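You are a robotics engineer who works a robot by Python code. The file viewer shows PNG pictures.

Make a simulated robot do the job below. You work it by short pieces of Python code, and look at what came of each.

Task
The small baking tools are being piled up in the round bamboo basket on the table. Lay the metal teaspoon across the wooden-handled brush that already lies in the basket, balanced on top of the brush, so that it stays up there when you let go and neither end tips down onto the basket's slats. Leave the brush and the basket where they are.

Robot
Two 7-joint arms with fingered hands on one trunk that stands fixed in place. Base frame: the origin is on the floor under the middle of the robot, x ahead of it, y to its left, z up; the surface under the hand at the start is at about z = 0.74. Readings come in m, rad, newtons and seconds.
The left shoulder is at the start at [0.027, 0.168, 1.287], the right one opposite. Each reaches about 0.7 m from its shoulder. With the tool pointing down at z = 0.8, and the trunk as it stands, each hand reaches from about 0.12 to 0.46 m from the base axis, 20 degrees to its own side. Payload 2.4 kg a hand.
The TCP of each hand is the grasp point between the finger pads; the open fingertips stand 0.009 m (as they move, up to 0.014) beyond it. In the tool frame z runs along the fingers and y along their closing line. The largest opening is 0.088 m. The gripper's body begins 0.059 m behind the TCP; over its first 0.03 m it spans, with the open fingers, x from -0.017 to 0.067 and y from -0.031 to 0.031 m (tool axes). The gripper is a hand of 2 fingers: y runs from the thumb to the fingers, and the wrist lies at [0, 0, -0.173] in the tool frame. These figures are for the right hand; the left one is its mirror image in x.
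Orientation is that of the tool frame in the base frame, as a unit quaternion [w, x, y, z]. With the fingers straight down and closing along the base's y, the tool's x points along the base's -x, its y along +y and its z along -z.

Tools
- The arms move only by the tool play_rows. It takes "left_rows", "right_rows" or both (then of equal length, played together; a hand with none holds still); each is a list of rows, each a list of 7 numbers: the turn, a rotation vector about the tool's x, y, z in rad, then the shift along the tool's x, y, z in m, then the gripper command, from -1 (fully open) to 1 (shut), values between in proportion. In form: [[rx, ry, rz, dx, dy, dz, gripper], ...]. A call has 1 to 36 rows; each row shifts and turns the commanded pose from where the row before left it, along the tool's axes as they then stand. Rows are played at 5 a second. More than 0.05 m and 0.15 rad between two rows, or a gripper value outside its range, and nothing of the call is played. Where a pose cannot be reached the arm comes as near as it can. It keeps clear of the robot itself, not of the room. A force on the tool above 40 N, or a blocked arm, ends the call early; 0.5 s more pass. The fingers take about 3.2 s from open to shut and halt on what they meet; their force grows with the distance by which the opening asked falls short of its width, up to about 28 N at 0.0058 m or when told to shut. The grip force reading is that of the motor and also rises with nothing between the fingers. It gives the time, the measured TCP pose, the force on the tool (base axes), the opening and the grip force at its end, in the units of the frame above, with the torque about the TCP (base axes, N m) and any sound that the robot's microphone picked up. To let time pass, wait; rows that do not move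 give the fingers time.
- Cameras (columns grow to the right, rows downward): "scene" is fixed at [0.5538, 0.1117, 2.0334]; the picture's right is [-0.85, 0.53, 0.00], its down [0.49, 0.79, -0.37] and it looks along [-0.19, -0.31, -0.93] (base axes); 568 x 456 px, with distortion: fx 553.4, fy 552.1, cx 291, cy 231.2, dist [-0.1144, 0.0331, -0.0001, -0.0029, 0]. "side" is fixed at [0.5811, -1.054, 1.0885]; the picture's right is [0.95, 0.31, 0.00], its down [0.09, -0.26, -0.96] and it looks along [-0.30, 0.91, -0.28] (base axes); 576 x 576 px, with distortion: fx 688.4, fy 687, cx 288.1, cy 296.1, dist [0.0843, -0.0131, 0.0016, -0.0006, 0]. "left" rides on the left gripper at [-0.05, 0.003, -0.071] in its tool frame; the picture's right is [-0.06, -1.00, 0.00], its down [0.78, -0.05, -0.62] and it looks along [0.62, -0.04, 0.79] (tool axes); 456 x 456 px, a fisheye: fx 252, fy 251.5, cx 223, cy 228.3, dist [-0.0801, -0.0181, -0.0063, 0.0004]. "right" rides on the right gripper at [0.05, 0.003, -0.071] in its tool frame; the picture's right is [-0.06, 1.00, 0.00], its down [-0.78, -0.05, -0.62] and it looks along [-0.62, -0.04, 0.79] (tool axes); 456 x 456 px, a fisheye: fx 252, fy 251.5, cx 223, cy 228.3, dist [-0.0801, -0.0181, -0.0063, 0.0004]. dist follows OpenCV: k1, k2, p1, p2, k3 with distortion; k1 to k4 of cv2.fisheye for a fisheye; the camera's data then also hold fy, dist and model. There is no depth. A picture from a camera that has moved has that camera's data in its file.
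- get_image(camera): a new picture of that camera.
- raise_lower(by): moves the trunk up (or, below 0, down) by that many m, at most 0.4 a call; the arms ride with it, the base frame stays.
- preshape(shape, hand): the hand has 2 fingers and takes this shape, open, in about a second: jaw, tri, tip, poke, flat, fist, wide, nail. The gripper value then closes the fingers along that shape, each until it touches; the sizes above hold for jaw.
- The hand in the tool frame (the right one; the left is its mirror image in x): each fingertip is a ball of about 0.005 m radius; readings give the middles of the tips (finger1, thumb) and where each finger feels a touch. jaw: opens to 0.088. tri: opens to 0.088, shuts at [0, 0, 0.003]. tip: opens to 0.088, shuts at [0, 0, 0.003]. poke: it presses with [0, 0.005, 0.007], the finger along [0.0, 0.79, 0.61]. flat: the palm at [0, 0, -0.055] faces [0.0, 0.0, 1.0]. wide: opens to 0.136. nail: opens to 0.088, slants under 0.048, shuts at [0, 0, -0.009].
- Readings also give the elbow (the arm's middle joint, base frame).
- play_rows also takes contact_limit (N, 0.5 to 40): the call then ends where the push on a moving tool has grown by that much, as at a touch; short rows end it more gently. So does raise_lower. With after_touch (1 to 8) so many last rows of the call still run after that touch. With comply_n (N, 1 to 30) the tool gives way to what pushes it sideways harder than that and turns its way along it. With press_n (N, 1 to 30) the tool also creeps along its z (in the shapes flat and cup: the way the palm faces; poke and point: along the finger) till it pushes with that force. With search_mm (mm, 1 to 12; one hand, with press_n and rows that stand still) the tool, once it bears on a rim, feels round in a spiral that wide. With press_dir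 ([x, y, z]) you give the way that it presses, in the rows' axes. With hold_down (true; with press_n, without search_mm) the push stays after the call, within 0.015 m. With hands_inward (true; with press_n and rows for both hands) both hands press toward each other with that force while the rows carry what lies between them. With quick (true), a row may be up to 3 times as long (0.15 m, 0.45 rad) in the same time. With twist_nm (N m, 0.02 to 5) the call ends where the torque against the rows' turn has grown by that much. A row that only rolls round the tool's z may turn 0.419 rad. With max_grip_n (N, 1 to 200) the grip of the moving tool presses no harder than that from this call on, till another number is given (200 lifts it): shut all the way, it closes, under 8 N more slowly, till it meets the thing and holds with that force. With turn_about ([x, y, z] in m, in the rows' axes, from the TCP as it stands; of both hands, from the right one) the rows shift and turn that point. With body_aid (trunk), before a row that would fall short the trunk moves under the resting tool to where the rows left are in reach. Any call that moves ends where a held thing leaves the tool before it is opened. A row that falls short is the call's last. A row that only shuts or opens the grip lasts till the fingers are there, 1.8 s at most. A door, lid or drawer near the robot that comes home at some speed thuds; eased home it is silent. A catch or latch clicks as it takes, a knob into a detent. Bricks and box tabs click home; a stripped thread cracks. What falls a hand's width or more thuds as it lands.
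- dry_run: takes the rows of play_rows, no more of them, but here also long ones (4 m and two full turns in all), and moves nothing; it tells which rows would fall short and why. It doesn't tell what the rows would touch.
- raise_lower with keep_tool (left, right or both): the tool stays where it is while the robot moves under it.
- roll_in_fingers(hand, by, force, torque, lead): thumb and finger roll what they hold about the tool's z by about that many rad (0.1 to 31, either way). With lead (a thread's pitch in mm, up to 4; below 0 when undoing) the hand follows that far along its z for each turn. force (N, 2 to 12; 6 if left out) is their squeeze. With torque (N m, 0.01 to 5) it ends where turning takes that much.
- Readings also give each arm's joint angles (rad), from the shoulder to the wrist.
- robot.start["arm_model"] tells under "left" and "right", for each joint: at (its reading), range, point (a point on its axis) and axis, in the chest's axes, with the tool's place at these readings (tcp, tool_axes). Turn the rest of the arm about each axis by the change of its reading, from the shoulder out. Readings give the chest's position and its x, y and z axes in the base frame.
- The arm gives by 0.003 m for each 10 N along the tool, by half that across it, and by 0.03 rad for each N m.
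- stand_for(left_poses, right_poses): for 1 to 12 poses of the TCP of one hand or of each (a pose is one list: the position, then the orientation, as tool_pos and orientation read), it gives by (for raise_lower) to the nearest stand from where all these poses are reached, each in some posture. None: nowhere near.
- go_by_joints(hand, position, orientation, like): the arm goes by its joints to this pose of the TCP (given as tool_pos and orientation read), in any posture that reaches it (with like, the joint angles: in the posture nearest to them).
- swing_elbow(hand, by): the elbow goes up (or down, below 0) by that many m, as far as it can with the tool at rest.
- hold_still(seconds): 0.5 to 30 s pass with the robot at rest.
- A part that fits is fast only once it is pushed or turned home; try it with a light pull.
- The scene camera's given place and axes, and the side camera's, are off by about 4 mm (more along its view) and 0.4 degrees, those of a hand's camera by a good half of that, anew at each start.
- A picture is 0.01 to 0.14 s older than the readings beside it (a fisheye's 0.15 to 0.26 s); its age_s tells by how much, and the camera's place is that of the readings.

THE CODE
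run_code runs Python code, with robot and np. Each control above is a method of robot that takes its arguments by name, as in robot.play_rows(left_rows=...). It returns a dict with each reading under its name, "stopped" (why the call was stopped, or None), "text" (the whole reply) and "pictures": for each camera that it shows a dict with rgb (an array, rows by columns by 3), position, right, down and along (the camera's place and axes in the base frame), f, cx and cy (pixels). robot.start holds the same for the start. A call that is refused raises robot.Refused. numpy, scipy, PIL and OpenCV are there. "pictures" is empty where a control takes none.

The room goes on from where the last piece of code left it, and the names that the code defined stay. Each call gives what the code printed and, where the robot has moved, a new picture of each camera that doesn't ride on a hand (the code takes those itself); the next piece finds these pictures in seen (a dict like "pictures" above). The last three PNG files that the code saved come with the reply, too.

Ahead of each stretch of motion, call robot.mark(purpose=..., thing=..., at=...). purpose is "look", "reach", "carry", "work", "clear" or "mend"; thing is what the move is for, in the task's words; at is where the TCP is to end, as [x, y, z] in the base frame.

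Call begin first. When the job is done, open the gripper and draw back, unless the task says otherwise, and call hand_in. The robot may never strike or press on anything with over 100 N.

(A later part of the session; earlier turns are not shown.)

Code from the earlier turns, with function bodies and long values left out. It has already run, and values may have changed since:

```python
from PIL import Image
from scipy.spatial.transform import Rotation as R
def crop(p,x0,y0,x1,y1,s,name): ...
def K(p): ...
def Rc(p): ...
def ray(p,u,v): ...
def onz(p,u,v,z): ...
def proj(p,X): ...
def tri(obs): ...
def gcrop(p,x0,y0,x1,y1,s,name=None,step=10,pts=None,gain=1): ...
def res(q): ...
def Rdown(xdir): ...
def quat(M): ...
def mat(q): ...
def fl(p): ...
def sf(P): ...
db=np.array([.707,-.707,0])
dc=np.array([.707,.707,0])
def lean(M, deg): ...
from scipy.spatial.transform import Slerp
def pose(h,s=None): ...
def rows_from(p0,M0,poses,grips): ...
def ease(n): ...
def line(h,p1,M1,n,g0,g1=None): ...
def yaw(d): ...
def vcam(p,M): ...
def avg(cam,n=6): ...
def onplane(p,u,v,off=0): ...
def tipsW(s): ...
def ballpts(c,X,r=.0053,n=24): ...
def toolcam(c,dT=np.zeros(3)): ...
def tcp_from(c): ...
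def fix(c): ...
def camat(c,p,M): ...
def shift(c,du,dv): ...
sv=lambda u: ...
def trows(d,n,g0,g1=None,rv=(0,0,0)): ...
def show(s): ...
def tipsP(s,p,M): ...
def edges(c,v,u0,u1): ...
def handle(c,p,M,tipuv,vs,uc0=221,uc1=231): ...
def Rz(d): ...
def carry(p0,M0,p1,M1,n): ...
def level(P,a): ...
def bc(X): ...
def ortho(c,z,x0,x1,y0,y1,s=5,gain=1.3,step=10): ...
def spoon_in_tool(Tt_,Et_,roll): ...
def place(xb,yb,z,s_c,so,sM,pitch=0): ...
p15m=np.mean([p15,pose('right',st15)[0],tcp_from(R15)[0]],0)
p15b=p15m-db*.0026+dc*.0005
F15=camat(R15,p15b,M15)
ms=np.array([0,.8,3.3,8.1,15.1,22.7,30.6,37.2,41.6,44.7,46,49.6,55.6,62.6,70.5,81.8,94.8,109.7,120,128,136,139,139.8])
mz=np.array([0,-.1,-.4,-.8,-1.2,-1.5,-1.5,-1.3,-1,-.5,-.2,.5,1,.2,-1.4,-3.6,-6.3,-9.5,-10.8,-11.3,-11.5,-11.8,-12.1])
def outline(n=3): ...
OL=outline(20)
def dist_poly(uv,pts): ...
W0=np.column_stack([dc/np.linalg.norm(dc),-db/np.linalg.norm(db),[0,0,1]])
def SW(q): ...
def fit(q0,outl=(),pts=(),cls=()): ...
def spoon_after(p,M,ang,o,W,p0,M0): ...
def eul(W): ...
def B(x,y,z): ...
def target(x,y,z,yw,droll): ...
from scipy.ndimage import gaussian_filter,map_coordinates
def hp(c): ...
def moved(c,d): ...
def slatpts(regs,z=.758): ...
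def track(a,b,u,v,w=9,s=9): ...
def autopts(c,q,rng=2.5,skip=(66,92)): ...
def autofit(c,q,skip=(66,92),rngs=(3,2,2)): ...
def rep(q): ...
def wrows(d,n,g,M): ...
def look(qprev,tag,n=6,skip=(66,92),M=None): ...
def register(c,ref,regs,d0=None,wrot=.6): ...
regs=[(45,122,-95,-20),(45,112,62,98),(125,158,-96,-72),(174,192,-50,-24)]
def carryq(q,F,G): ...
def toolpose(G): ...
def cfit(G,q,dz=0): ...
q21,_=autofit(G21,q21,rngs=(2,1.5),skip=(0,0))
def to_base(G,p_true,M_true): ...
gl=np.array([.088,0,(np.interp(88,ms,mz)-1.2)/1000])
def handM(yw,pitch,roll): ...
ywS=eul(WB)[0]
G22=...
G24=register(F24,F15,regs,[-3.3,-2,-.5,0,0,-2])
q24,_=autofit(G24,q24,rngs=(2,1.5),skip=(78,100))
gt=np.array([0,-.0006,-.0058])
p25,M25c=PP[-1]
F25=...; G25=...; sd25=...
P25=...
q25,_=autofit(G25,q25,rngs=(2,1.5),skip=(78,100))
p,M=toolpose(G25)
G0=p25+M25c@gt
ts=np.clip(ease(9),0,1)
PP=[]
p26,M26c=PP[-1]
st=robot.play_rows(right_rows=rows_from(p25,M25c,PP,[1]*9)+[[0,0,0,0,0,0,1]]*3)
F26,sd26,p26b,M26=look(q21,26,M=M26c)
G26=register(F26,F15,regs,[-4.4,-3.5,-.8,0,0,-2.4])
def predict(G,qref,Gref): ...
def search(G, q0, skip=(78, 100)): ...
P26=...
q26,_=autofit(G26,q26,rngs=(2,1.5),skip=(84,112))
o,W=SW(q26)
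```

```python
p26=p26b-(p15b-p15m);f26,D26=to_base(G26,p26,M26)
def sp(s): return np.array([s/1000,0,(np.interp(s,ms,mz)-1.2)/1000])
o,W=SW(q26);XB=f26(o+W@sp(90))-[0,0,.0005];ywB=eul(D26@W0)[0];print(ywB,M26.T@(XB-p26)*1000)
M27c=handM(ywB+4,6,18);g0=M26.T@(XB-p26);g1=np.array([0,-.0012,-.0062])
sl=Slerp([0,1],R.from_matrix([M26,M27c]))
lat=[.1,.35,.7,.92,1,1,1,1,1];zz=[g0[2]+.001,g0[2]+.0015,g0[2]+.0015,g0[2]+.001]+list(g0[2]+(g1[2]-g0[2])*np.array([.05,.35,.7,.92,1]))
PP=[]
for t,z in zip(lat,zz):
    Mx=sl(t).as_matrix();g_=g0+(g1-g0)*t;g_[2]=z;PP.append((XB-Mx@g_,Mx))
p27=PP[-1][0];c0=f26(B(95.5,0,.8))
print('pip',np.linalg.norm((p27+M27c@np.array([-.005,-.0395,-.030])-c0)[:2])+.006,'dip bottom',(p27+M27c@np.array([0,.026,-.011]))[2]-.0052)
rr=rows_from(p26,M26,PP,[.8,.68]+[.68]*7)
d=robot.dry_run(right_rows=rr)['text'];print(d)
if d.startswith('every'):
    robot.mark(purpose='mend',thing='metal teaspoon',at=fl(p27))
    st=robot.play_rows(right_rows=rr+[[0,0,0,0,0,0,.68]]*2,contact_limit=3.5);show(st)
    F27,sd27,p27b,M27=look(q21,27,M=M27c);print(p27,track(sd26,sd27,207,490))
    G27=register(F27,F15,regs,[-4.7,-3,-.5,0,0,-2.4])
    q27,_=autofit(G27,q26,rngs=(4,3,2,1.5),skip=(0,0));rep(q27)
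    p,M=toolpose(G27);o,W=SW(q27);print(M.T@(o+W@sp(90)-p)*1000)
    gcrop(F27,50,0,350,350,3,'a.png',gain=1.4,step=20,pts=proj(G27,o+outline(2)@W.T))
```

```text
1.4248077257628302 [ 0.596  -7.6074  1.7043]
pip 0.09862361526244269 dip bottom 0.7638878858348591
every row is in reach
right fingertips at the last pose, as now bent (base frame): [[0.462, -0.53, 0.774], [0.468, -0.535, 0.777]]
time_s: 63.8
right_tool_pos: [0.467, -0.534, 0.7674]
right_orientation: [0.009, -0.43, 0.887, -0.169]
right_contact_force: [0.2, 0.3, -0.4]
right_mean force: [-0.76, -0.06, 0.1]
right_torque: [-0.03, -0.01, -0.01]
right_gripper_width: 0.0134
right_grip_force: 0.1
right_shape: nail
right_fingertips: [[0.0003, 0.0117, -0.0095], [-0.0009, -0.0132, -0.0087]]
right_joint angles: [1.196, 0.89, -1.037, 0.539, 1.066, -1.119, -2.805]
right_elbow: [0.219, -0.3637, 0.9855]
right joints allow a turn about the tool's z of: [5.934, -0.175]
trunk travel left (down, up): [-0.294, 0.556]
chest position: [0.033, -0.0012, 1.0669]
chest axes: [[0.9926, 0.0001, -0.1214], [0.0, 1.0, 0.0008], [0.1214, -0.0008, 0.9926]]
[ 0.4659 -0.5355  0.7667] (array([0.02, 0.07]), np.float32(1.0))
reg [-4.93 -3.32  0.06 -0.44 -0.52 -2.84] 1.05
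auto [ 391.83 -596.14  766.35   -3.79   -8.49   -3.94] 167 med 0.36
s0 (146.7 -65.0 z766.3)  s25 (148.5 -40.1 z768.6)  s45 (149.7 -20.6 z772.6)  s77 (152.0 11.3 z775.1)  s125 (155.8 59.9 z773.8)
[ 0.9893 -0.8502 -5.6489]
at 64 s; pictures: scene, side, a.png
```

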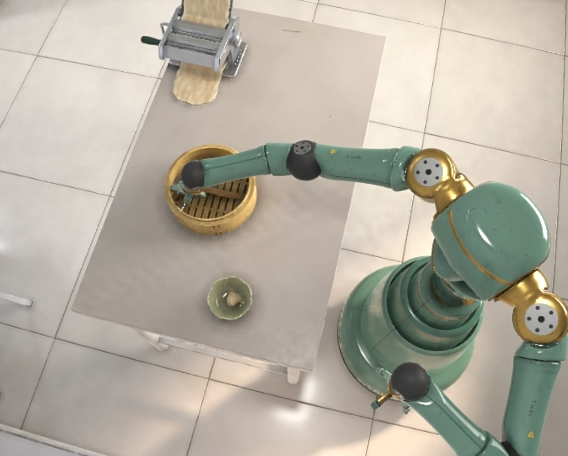

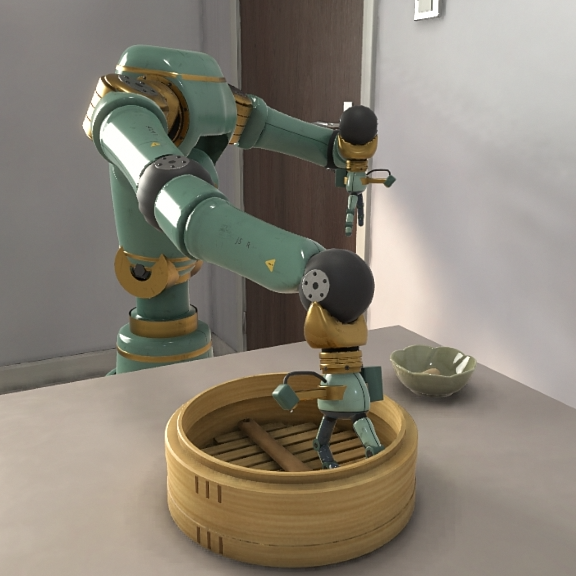

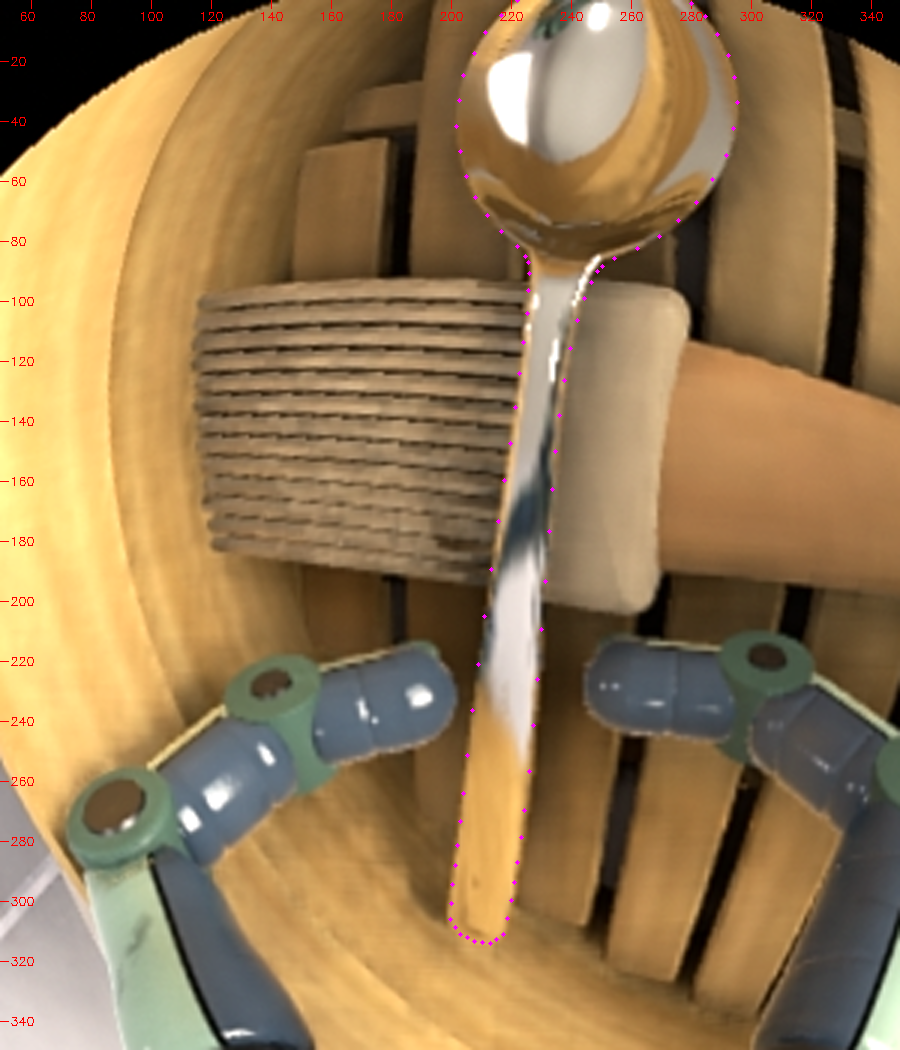

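```python
p27m=p27b-(p15b-p15m);f27,D27=to_base(G27,p27m,M27)
ywB=eul(D27@W0)[0];ex,ey=D27@db,D27@dc
g1=np.array([0,-.0008,-.0055]);G0=p27m+M27@g1
M28c=handM(ywB+4,6,14);sl=Slerp([0,1],R.from_matrix([M27,M28c]))
PP=[]
for t in np.clip(ease(8),0,1):
    Mx=sl(t**2).as_matrix();X=G0-ex*.0105*t+ey*.0075*t**2+[0,0,-.001*min(1,4*t)];PP.append((X-Mx@g1,Mx))
p28=PP[-1][0];rr=rows_from(p27m,M27,PP,[.68]*8)
d=robot.dry_run(right_rows=rr+rows_from(p28,M28c,[(p28+ey*.006-[0,0,.004],M28c)],[1]))['text'];print(d)
if d.startswith('every'):
    robot.mark(purpose='mend',thing='metal teaspoon',at=fl(p28))
    st=robot.play_rows(right_rows=rr+[[0,0,0,0,0,0,.68]]*2,contact_limit=3.5);show(st)
    F28,sd28,p28b,M28=look(q21,28,M=M28c);print(p28,track(sd27,sd28,207,490))
    G28=register(F28,F15,regs,[-4.7,-3,-.5,0,0,-2.4])
    gcrop(F28,50,0,350,350,3,'a.png',gain=1.4,step=20)
```

```text
every row is in reach
right fingertips at the last pose, as now bent (base frame): [[0.458, -0.509, 0.767], [0.477, -0.523, 0.773]]
time_s: 66.0
right_tool_pos: [0.4634, -0.5232, 0.764]
right_orientation: [0.0, -0.43, 0.893, -0.135]
right_contact_force: [-0.8, -0.3, 0.3]
right_mean force: [0.03, -0.12, 0.42]
right_torque: [0.03, -0.01, 0.01]
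right_gripper_width: 0.0135
right_grip_force: 0.1
right_shape: nail
right_fingertips: [[0.0003, 0.0117, -0.0095], [-0.0009, -0.0132, -0.0087]]
right_touch: [-, [0.0001, -0.0095, -0.0061]]
right_joint angles: [1.208, 0.871, -1.028, 0.522, 1.087, -1.185, -2.82]
right_elbow: [0.2246, -0.3606, 0.9859]
right joints allow a turn about the tool's z of: [5.934, -0.175]
trunk travel left (down, up): [-0.294, 0.556]
chest position: [0.033, -0.0012, 1.0669]
chest axes: [[0.9926, 0.0001, -0.1214], [0.0, 1.0, 0.0007], [0.1214, -0.0007, 0.9926]]
[ 0.4636 -0.5218  0.7663] (array([0.02, 0.07]), np.float32(1.0))
reg [-1.18 -0.28 -0.03  0.08 -0.26 -2.51] 0.92
at 66 s; pictures: scene, side, a.png
```

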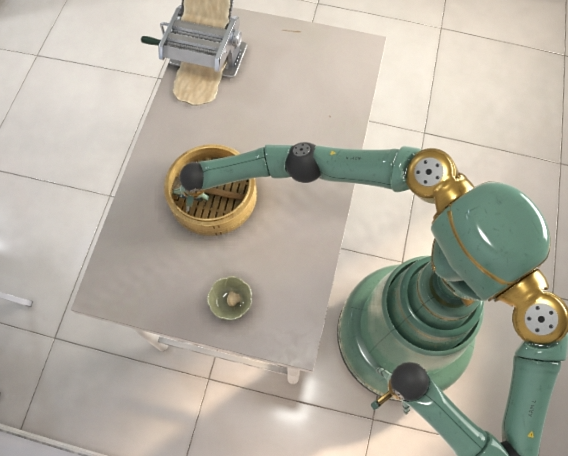

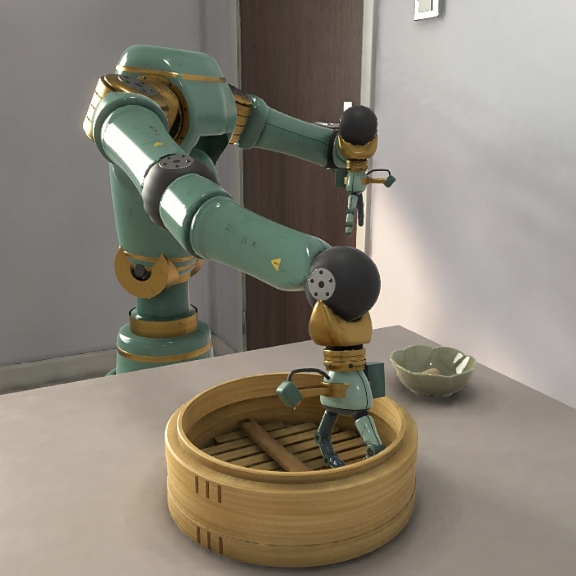

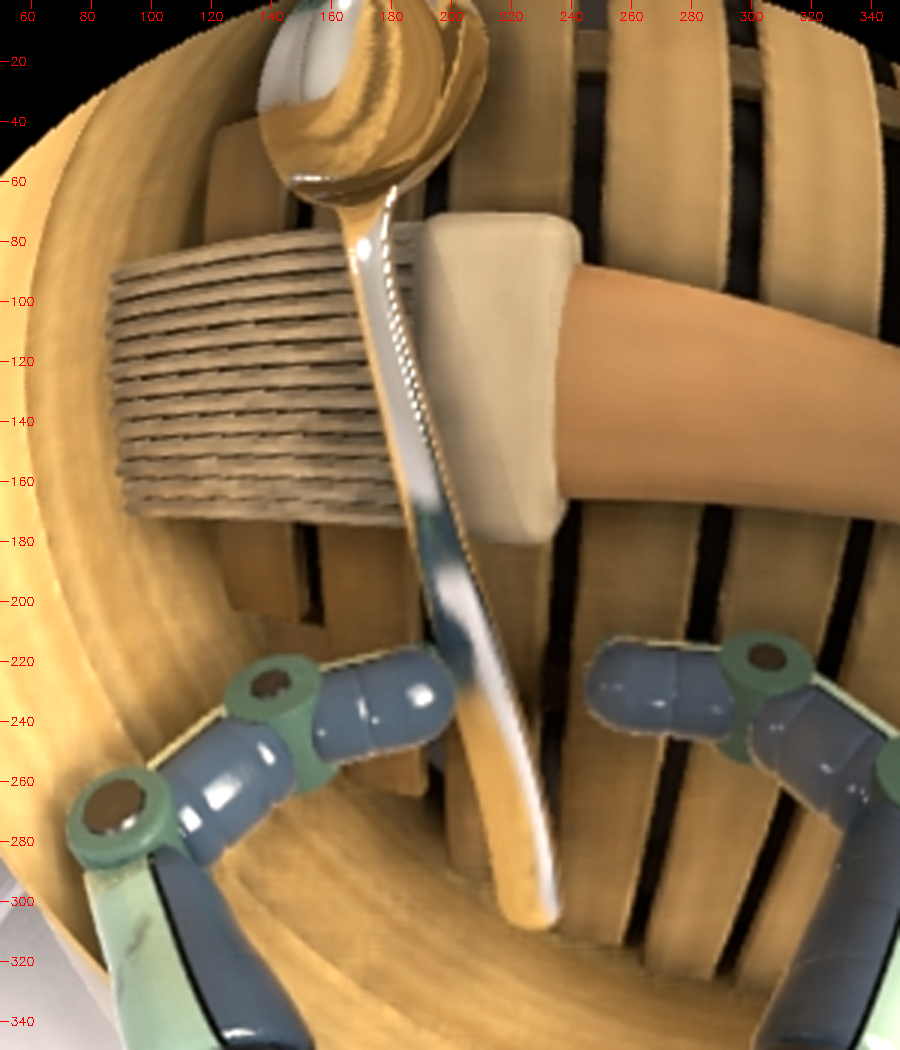

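```python
regs2=[(45,137,-95,-21),(45,112,66,98),(60,135,13,24)]
G28=register(F28,F15,[(45,122,-95,-20),(45,112,66,98)],[-4.7,-3,-.5,0,0,-2.6],wrot=3)
P28=[(144,2),(138,18),(136,35),(140,52),(147,62),(156,67),(207,2),(212,14),(210,28),(203,43),(192,56),(164.5,85),(181,85),(173,125),(187.5,125),(182.5,165),(199,165),(191,200),(210,200),(208,260),(228.5,260),(212.5,280),(233.5,280),(215,298),(236,298),(227,309.7),(220,307),(233,308)]
q28=fit(np.r_[B(170,-63,.772)*1000,14,-4,10],[(G28,P28)]);rep(q28);q28,_=autofit(G28,q28,rngs=(2,1.5),skip=(90,108));rep(q28)
p,M=toolpose(G28);o,W=SW(q28);print(M.T@(o+W@sp(98)-p)*1000)
OO=o+OL@W.T;r_=np.array([np.linalg.norm(bc(X)-[95.5,0]) for X in OO]);print(r_[OL[:,0]<.05].max(),r_[OL[:,0]>.1].max())
gcrop(F28,100,0,300,330,3,'a.png',gain=1.4,step=20,pts=proj(G28,o+outline(2)@W.T))
Image.fromarray(np.hstack([ortho(G,.768,95,205,-70,90,5,gain=1.5) for G in (G27,G28)])).save('b.png')
```

```text
reg [-0.78 -0.13  0.22  0.01 -0.01 -2.43] 0.89
fit [ 409.86 -605.86  769.08   11.87   -6.87    4.51] rms 0.85
s0 (166.4 -59.1 z769.1)  s25 (161.1 -34.7 z770.6)  s45 (157.1 -15.4 z774.0)  s77 (150.4 15.9 z775.7)  s125 (139.7 63.4 z773.0)
auto [ 410.4  -605.58  768.12   11.9    -7.07    3.99] 138 med 0.29
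s0 (166.5 -58.6 z768.1)  s25 (161.3 -34.1 z769.7)  s45 (157.3 -14.8 z773.2)  s77 (150.5 16.5 z775.0)  s125 (139.9 64.0 z772.5)
[ 0.1512 -4.4641 -6.3743]
94.25732061057496 89.672311575038
at 66 s; pictures: a.png, b.png
```

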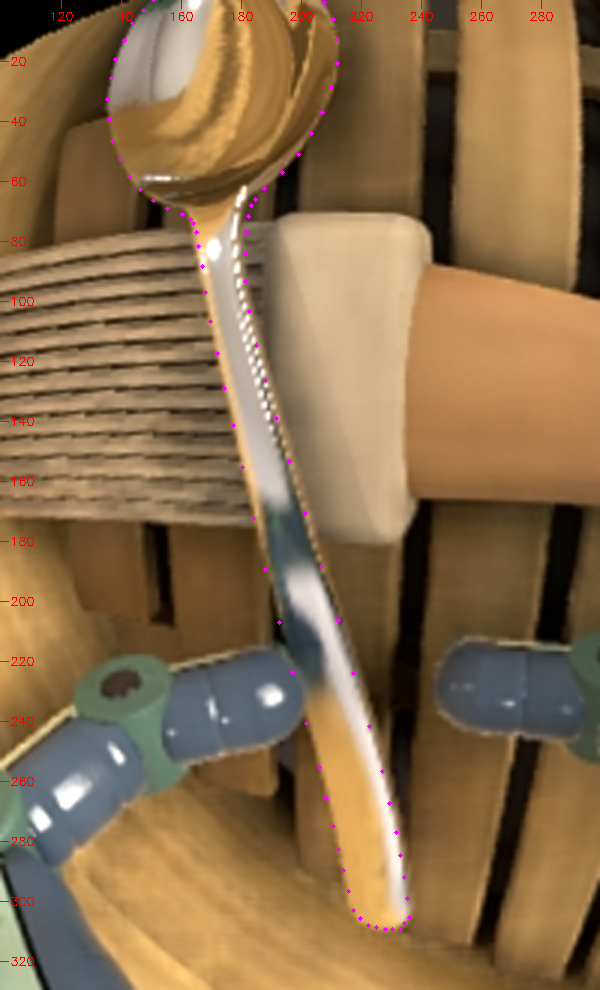

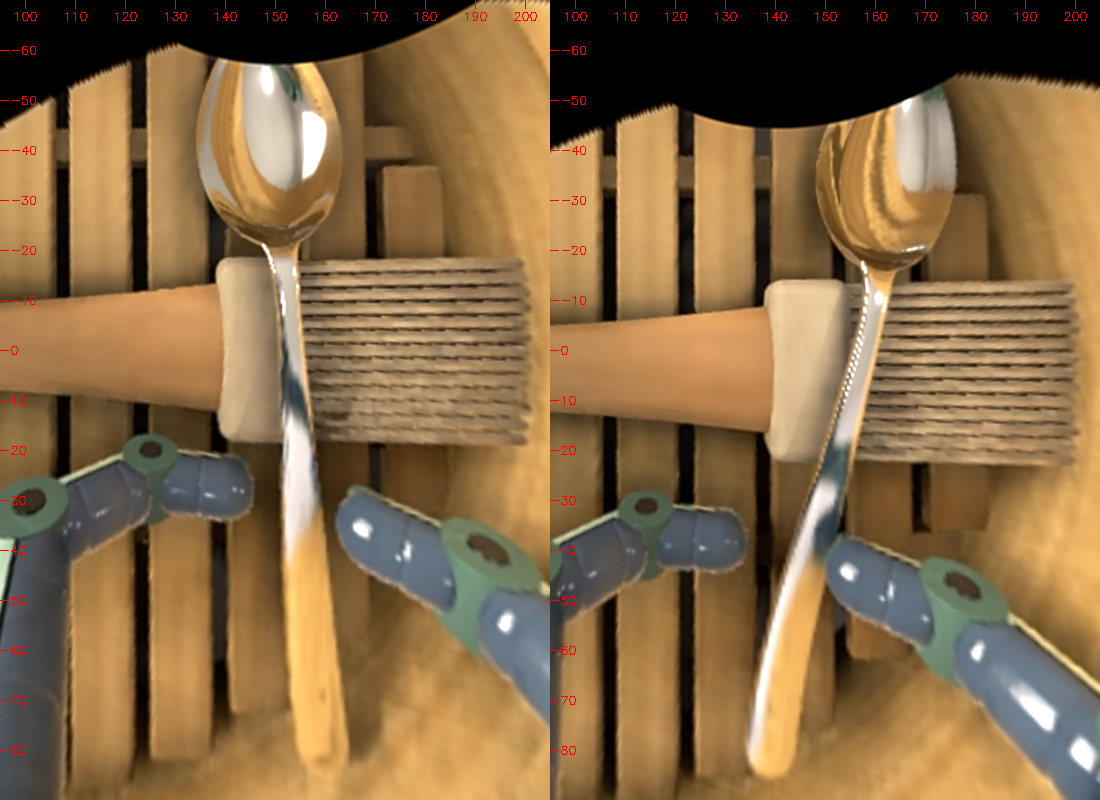

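```python
_sp=slatpts
def slatpts(regs,z=.758): return np.vstack([_sp([r[:4]],r[4] if len(r)>4 else .758) for r in regs])
regsB=[(45,122,-95,-20),(45,112,66,98),(174,192,-50,-24),(70,120,-16,-4,.7655),(172,200,-23,18,.767)]
G28b=register(F28,F15,regsB,[-4.2,-3.4,0,0,0,-2.5],wrot=3);q28=carryq(q28,G28,G28b);rep(q28)
st=robot.play_rows(right_rows=trows([0,-.005,-.0008],4,.68)+[[0,0,0,0,0,0,.68]]*1);show(st)
F29,sd29,p29b,M29=look(q21,29,M=M28c)
G29=register(F29,F15,regsB,[-4.2,-3.4,0,0,0,-2.5],wrot=3)
q29,_=autofit(G29,q28,rngs=(5,4,3,2,1.5),skip=(0,0));rep(q29)
p,M=toolpose(G29);o,W=SW(q29);print(M.T@(o+W@sp(98)-p)*1000)
gcrop(F29,100,0,300,330,3,'a.png',gain=1.4,step=20,pts=proj(G29,o+outline(2)@W.T))
```

```text
reg [-4.16 -3.11  0.46 -0.02 -0.03 -2.92] 0.99
s0 (166.0 -63.3 z768.4)  s25 (160.9 -38.8 z770.0)  s45 (157.0 -19.5 z773.5)  s77 (150.4 11.8 z775.2)  s125 (140.0 59.4 z772.7)
time_s: 67.2
right_tool_pos: [0.4661, -0.5257, 0.7666]
right_orientation: [0.0, -0.43, 0.893, -0.135]
right_contact_force: [-0.1, 0.2, -0.1]
right_torque: [0.01, 0.01, 0.01]
right_gripper_width: 0.0135
right_grip_force: 0.1
right_shape: nail
right_fingertips: [[0.0003, 0.0117, -0.0095], [-0.0009, -0.0132, -0.0087]]
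right_joint angles: [1.25, 0.82, -1.028, 0.405, 1.082, -1.169, -2.882]
right_elbow: [0.2408, -0.351, 0.9908]
right joints allow a turn about the tool's z of: [5.934, 0.0]
trunk travel left (down, up): [-0.294, 0.556]
chest position: [0.0331, -0.0012, 1.0669]
chest axes: [[0.9926, 0.0001, -0.1215], [0.0, 1.0, 0.0007], [0.1215, -0.0007, 0.9926]]
reg [-5.41 -2.81 -0.2  -0.03 -0.01 -2.83] 1.04
auto [ 406.39 -608.8   768.49   11.46   -7.27    1.09] 143 med 0.27
s0 (166.0 -63.7 z768.5)  s25 (161.0 -39.2 z770.2)  s45 (157.1 -19.9 z773.8)  s77 (150.7 11.5 z775.6)  s125 (140.9 59.2 z773.3)
[-0.1121 -1.1085 -6.2488]
at 67 s; pictures: scene, side, a.png
```

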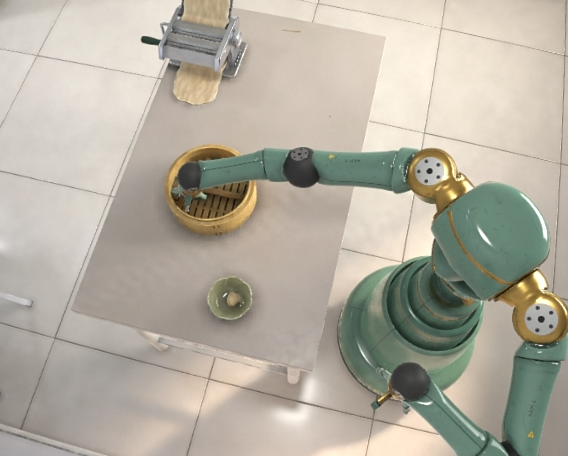

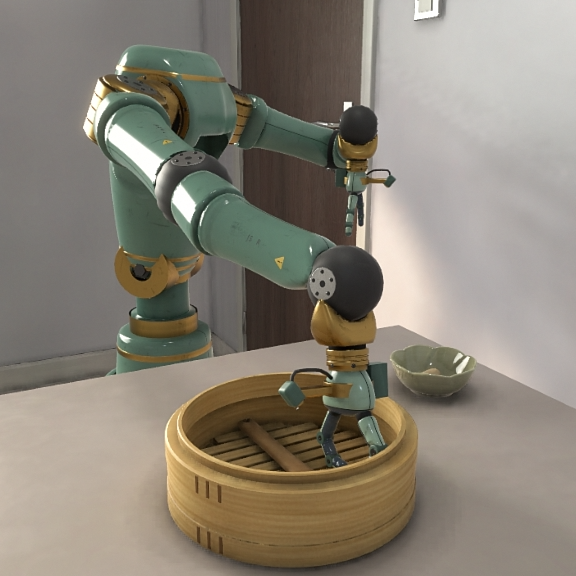

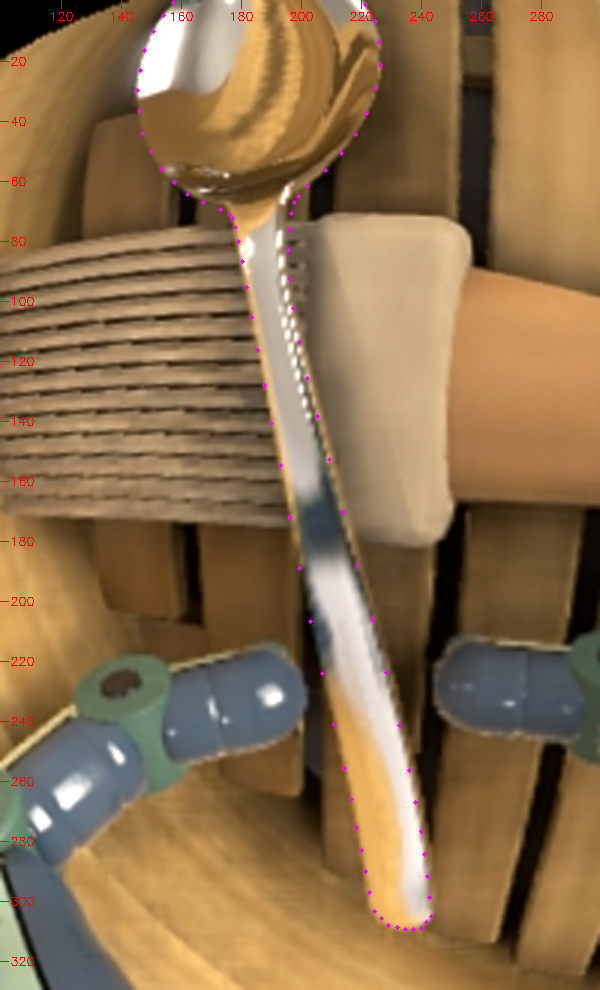

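```python
st=robot.play_rows(right_rows=[[0,0,0,0,0,-.0007,.68],[0,0,0,0,0,-.0005,.68]]+[[0,0,0,0,0,0,1]]*4,max_grip_n=3);show(st)
def obs(qprev,Mc,skip=(88,110),name='a.png',srch=True,Gprev=None):
    F,s,pb,M=look(qprev,0,M=Mc)
    G=register(F,F15,regsB,[-4.8,-3.2,0,0,0,-2.7],wrot=3)
    q0=qprev if Gprev is None else carryq(qprev,Gprev,G)
    q=search(G,q0,skip) if srch else autofit(G,q0,rngs=(4,3,2,1.5),skip=skip)[0];rep(q)
    p,Mt=toolpose(G);o,W=SW(q);print('in tool',Mt.T@(o+W@gl-p)*1000,'tcp',bc(p),p[2])
    Image.fromarray(np.hstack([gcrop(F,120,0,290,330,3,gain=1.4,step=20,pts=P) for P in (None,proj(G,o+outline(2)@W.T))])).save(name)
    return F,G,s,q
gl=sp(98)
F30,G30,sd30,q30=obs(q29,M28c)
```

```text
time_s: 69.4
right_tool_pos: [0.4667, -0.5246, 0.7697]
right_orientation: [0.0, -0.43, 0.893, -0.135]
right_contact_force: [-0.2, 0.1, -0.3]
right_mean force: [0.15, -0.07, 0.33]
right_torque: [0.05, 0.01, 0.01]
right_gripper_width: 0.0007
right_grip_force: 3.1
right_shape: nail
right_fingertips: [[0.0005, 0.0023, -0.0098], [0.0002, -0.0058, -0.01]]
right_joint angles: [1.243, 0.838, -1.028, 0.445, 1.082, -1.182, -2.861]
right_elbow: [0.2349, -0.3519, 0.991]
right joints allow a turn about the tool's z of: [5.934, -0.175]
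trunk travel left (down, up): [-0.294, 0.556]
chest position: [0.033, -0.0011, 1.0669]
chest axes: [[0.9926, 0.0001, -0.1214], [0.0, 1.0, 0.0007], [0.1214, -0.0007, 0.9926]]
stopped in row 6 (right hand): the held thing left the tool; the commanded pose is now the measured one
reg [-5.8  -2.59 -1.11 -0.08 -0.01 -2.38] 1.07
auto [ 400.82 -605.12  768.13    7.61   -7.19   -3.2 ] 124 med 0.3
s0 (159.5 -65.0 z768.1)  s25 (156.2 -40.2 z769.8)  s45 (153.6 -20.7 z773.3)  s77 (149.4 11.0 z775.1)  s125 (143.5 59.4 z772.8)
in tool [ 0.9649 -1.568  -3.47  ] tcp [146.1823  32.9085] 0.7684565947035248
at 69 s; pictures: scene, side, a.png
```

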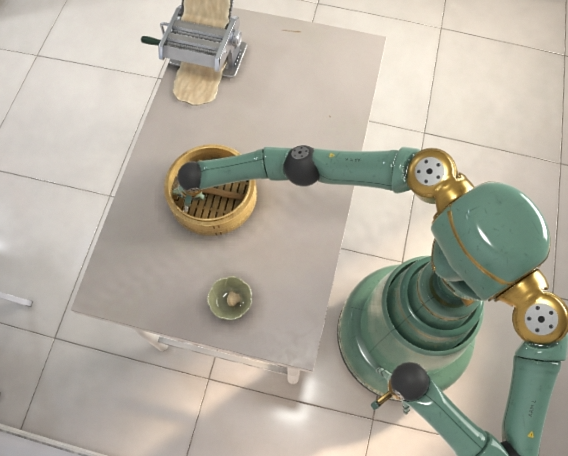

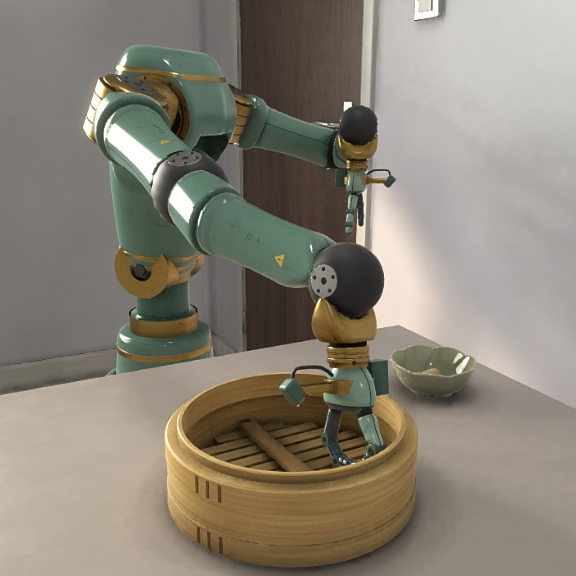

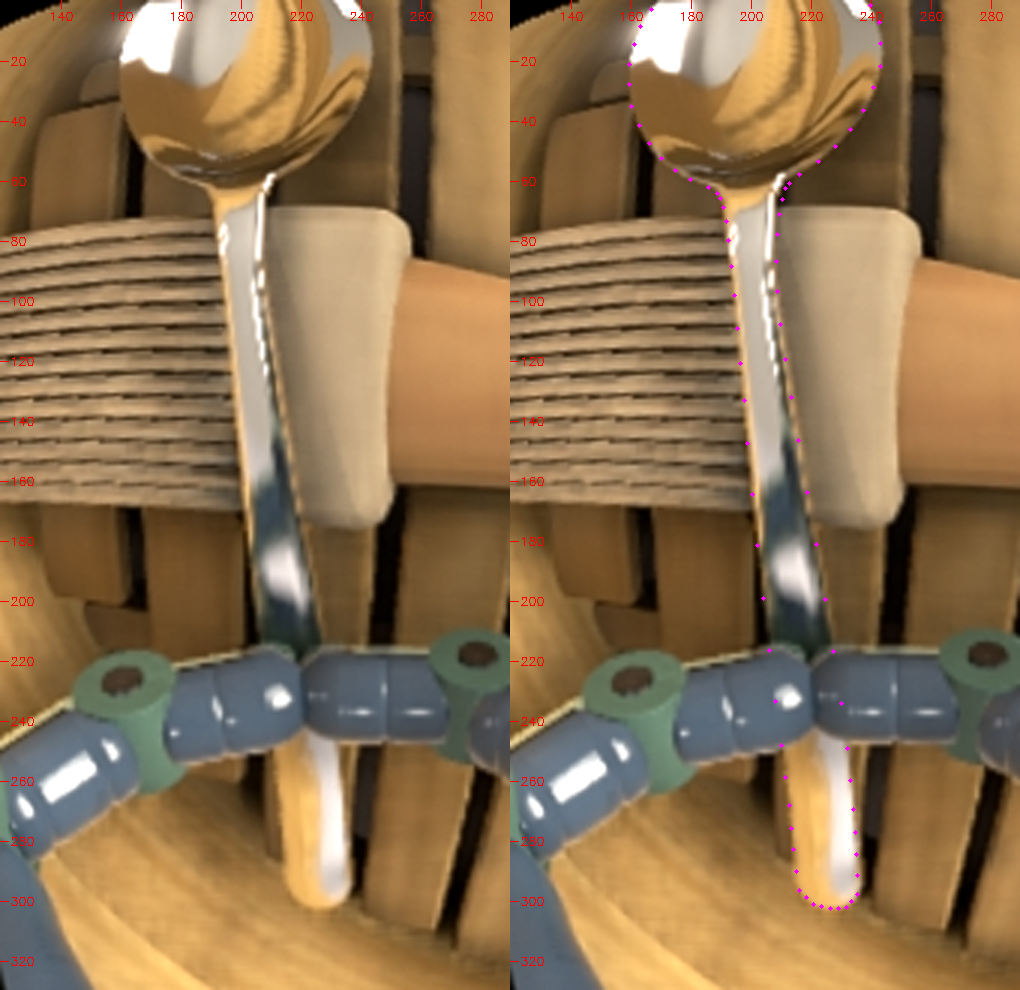

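```python
st=robot.play_rows(right_rows=[[0,0,0,0,0,0,.69]]+trows([0,-.0006,.0018],3,.69)+[[0,0,0,0,0,0,.69]]*2);show(st)
F31,G31,sd31,q31=obs(q30,M28c,skip=(0,0),srch=False)
```

```text
time_s: 71.4
right_tool_pos: [0.4683, -0.5251, 0.7663]
right_orientation: [0.0, -0.43, 0.892, -0.136]
right_contact_force: [0.6, 1.1, 0.6]
right_mean force: [-0.53, 0.11, 0.38]
right_torque: [-0.01, -0.01, 0.02]
right_gripper_width: 0.0143
right_grip_force: 0.0
right_shape: nail
right_fingertips: [[0.0004, 0.0115, -0.0095], [0.0, -0.0127, -0.0088]]
right_touch: [-, [-0.0029, -0.0435, -0.0314]]
right_joint angles: [1.264, 0.805, -1.028, 0.37, 1.08, -1.164, -2.901]
right_elbow: [0.2432, -0.3441, 0.9923]
right joints allow a turn about the tool's z of: [5.934, 0.0]
trunk travel left (down, up): [-0.294, 0.556]
chest position: [0.033, -0.0011, 1.0669]
chest axes: [[0.9926, 0.0001, -0.1214], [0.0, 1.0, 0.0007], [0.1214, -0.0007, 0.9926]]
reg [-4.77 -3.36  1.78 -0.07 -0.02 -2.95] 1.03
auto [ 401.47 -605.44  767.7     7.84   -4.82  -11.91] 52 med 0.51
s0 (160.1 -64.8 z767.7)  s25 (157.0 -39.9 z768.3)  s45 (154.1 -20.3 z771.1)  s77 (150.2 11.5 z771.6)  s125 (145.3 59.8 z767.4)
in tool [-0.1428  0.0808  0.9178] tcp [148.2553  32.789 ] 0.7688747382941667
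at 71 s; pictures: scene, side, a.png
```

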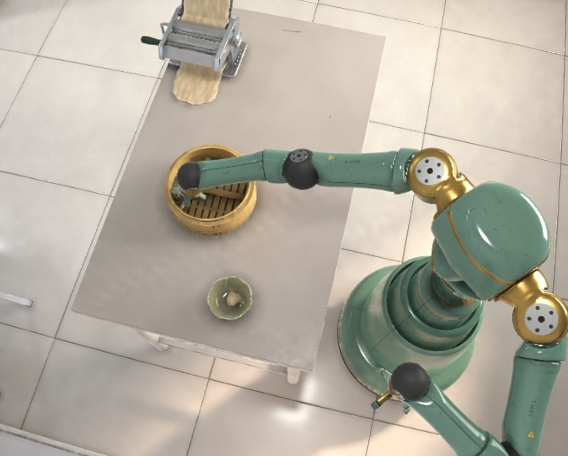

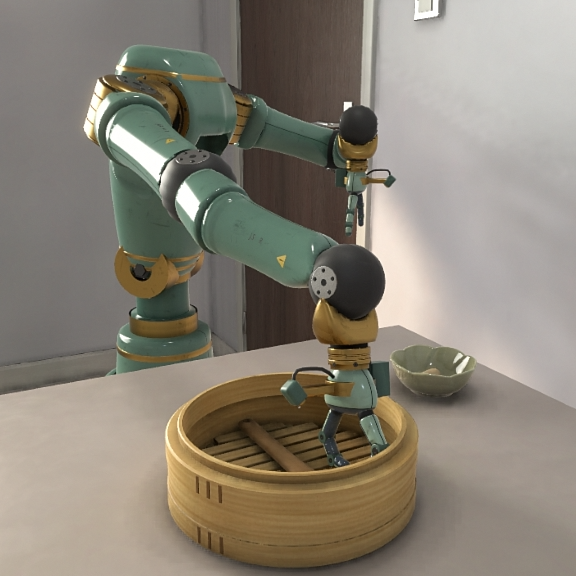

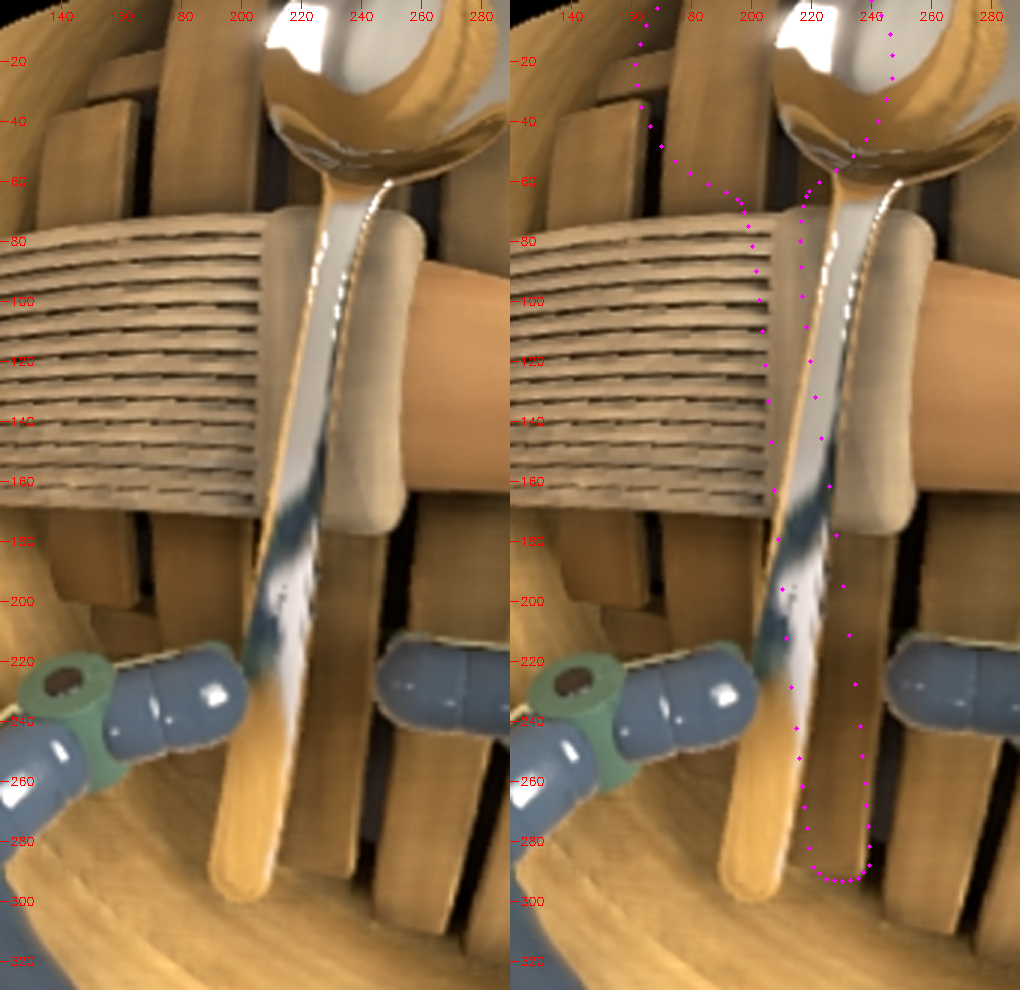

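```python
P31=[(211,3),(207.5,17),(208,33),(213,47),(221,55),(287,42),(276,50),(262,57),(226.5,75),(244,75),(221,105),(235.5,105),(214,140),(230,140),(206,185),(226.5,185),(202.5,210),(223.5,210),(193,255),(217,255),(190,275),(213.5,275),(189,288),(211.5,288),(200,300.7),(192.5,298),(207,298.5)]
q31=fit(np.r_[B(140,-66,.768)*1000,-6,-7,0],[(G31,P31)]);rep(q31);q31,_=autofit(G31,q31,rngs=(2,1.5),skip=(92,108));rep(q31)
p,M=toolpose(G31);o,W=SW(q31);print(M.T@(o+W@sp(99)-p)*1000, track(sd30,sd31,207,490))
gcrop(F31,50,0,350,330,3,'a.png',gain=1.4,step=20,pts=proj(G31,o+outline(2)@W.T))
```

```text
fit [ 385.66 -590.82  766.1    -7.05   -9.49   -0.96] rms 0.83
s0 (138.6 -65.6 z766.1)  s25 (141.7 -40.9 z768.7)  s45 (144.1 -21.5 z773.1)  s77 (148.0 10.2 z776.2)  s125 (154.2 58.5 z775.8)
auto [ 385.5  -590.22  766.72   -7.57   -9.09    1.77] 134 med 0.35
s0 (138.1 -65.3 z766.7)  s25 (141.3 -40.6 z769.2)  s45 (143.9 -21.2 z773.4)  s77 (148.1 10.5 z776.3)  s125 (154.2 58.8 z775.5)
[ 0.6265 -3.8059 -4.3646] (array([0.87, 0.39]), np.float32(0.93))
at 71 s; pictures: a.png
```

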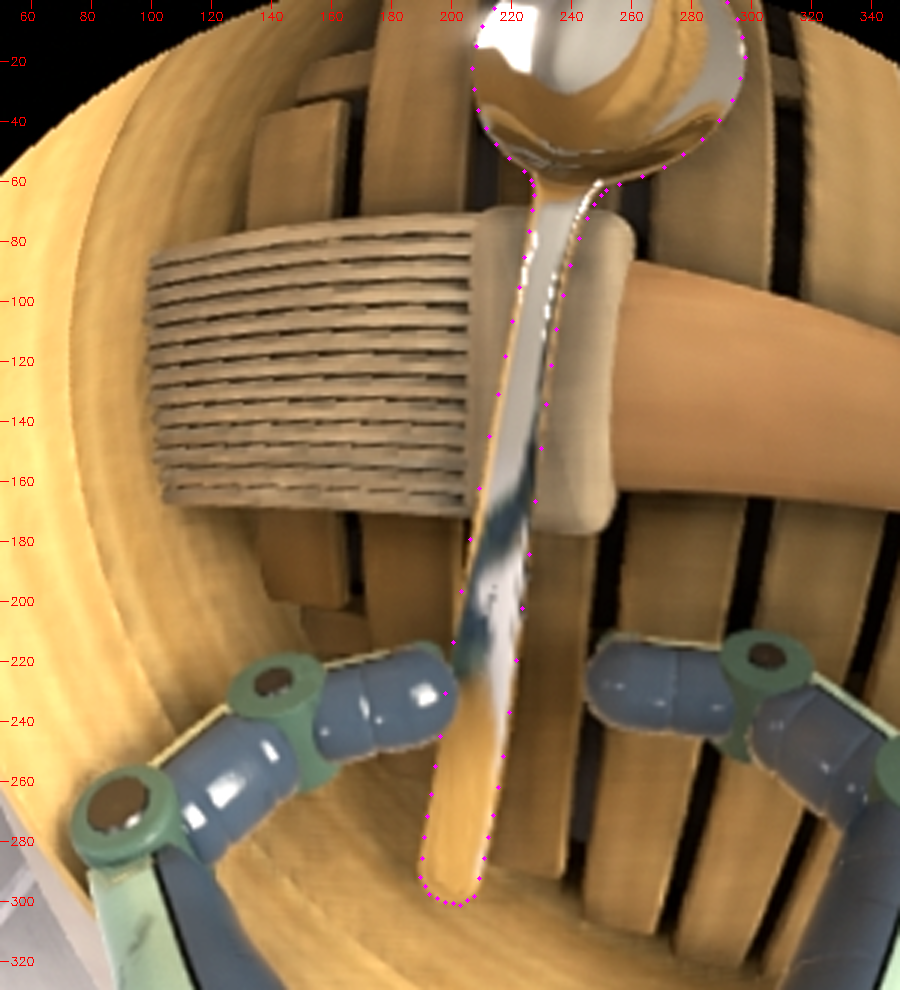

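```python
st=robot.play_rows(right_rows=wrows(-db*.0004+[0,0,-.0008],2,.69,M28c)+[[0,0,0,0,0,0,.69]]+[[0,0,0,0,0,0,1]]*4,max_grip_n=3);show(st)
F32,G32,sd32,q32=obs(q30+[-3,3,0,-3,0,6],M28c)
```

```text
time_s: 73.3
right_tool_pos: [0.4683, -0.5257, 0.7662]
right_orientation: [0.0, -0.43, 0.893, -0.135]
right_contact_force: [-0.2, -1.0, -0.1]
right_mean force: [-0.02, -0.17, 0.2]
right_torque: [-0.01, -0.02, 0.0]
right_gripper_width: 0.0047
right_grip_force: 2.2
right_shape: nail
right_fingertips: [[-0.0003, 0.0061, -0.0088], [-0.0006, -0.009, -0.0091]]
right_touch: [[-0.0005, 0.0024, -0.0073], [-0.0014, -0.005, -0.0049]]
right_joint angles: [1.251, 0.819, -1.026, 0.403, 1.08, -1.169, -2.882]
right_elbow: [0.2388, -0.3466, 0.9925]
right joints allow a turn about the tool's z of: [5.934, 0.0]
trunk travel left (down, up): [-0.294, 0.556]
chest position: [0.033, -0.0011, 1.0669]
chest axes: [[0.9926, 0.0001, -0.1214], [0.0, 1.0, 0.0007], [0.1214, -0.0007, 0.9926]]
reg [-5.34 -2.48  0.94 -0.1  -0.01 -2.88] 1.03
auto [ 391.89 -596.99  773.86   -0.97   -4.64   20.82] 103 med 0.39
s0 (147.4 -65.6 z773.9)  s25 (147.3 -40.6 z774.5)  s45 (148.0 -20.7 z777.1)  s77 (147.7 11.4 z777.6)  s125 (145.6 59.9 z773.6)
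in tool [ 0.6972 -0.9323 -6.8417] tcp [146.8968  32.7169] 0.7672635685898654
at 73 s; pictures: scene, side, a.png
```

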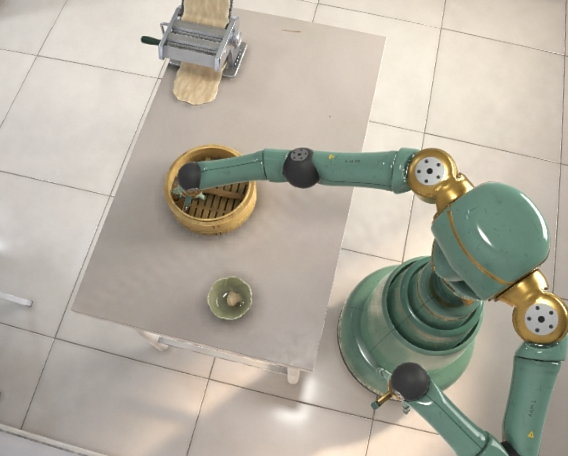

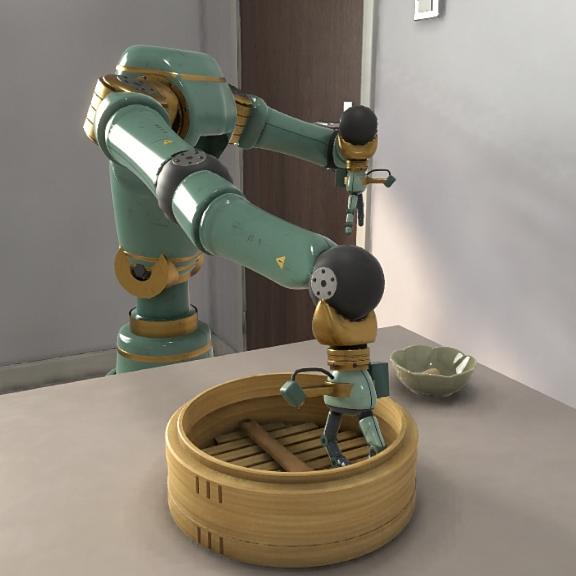

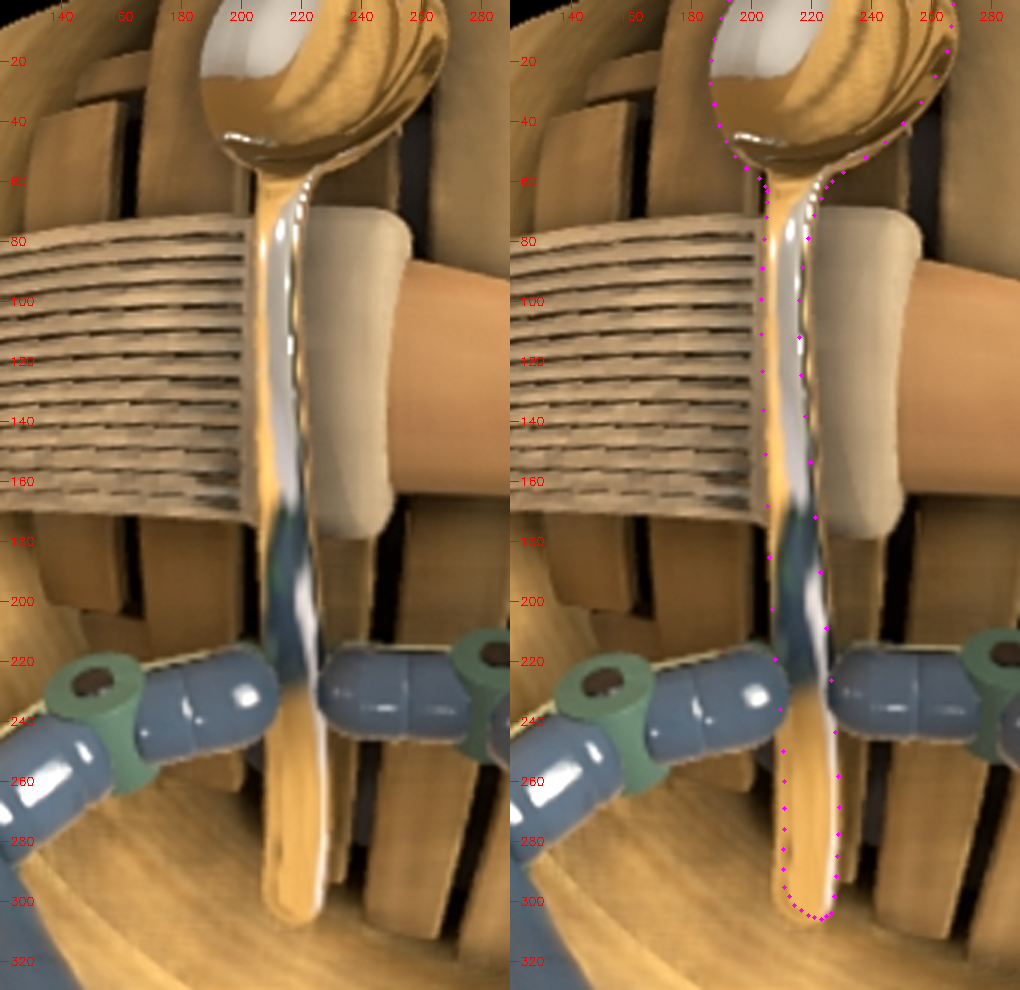

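```python
ts=np.r_[0,ease(8)];D=np.array([ey*.0046*t-ex*.001*t+[0,0,-.0015*min(1,2*t)] for t in ts])
st=robot.play_rows(right_rows=[fl([0,0,0,*(M28c.T@d),1]) for d in np.diff(D,axis=0)]+[[0,0,0,0,0,0,1]]*2);show(st)
F33,G33,sd33,q33=obs(q32,M28c,Gprev=G32);print(track(sd32,sd33,208,490))
Image.fromarray(np.hstack([ortho(G,.768,115,180,-60,90,6,gain=1.6) for G in (G22,G32,G33)])).save('b.png')
```

```text
time_s: 75.4
right_tool_pos: [0.4711, -0.5204, 0.7647]
right_orientation: [-0.001, -0.43, 0.893, -0.136]
right_contact_force: [0.9, -0.5, -0.2]
right_mean force: [-0.19, -0.2, 0.94]
right_torque: [0.01, -0.02, 0.02]
right_gripper_width: 0.0044
right_grip_force: 3.0
right_shape: nail
right_fingertips: [[0.0002, 0.0054, -0.0094], [-0.0006, -0.009, -0.0091]]
right_touch: [[-0.0008, 0.0014, -0.0078], [-0.0018, -0.0048, -0.0054]]
right_joint angles: [1.243, 0.819, -1.028, 0.422, 1.077, -1.171, -2.862]
right_elbow: [0.2384, -0.3457, 0.9891]
right joints allow a turn about the tool's z of: [5.934, 0.0]
trunk travel left (down, up): [-0.294, 0.556]
chest position: [0.033, -0.0012, 1.0669]
chest axes: [[0.9926, 0.0001, -0.1214], [0.0, 1.0, 0.0007], [0.1214, -0.0007, 0.9926]]
reg [-6.58 -3.07  0.55 -0.11 -0.01 -3.03] 1.03
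auto [ 397.07 -596.25  779.32    1.9    -0.99   16.19] 109 med 0.49
s0 (150.5 -61.4 z779.3)  s25 (149.3 -36.4 z778.3)  s45 (148.9 -16.4 z779.7)  s77 (147.2 15.6 z778.1)  s125 (143.3 63.6 z770.8)
in tool [ 1.3877 -1.5078 -7.7579] tcp [145.3968  37.1047] 0.7651523365215832
(array([0.08, 0.05]), np.float32(1.0))
at 75 s; pictures: scene, side, a.png, b.png
```

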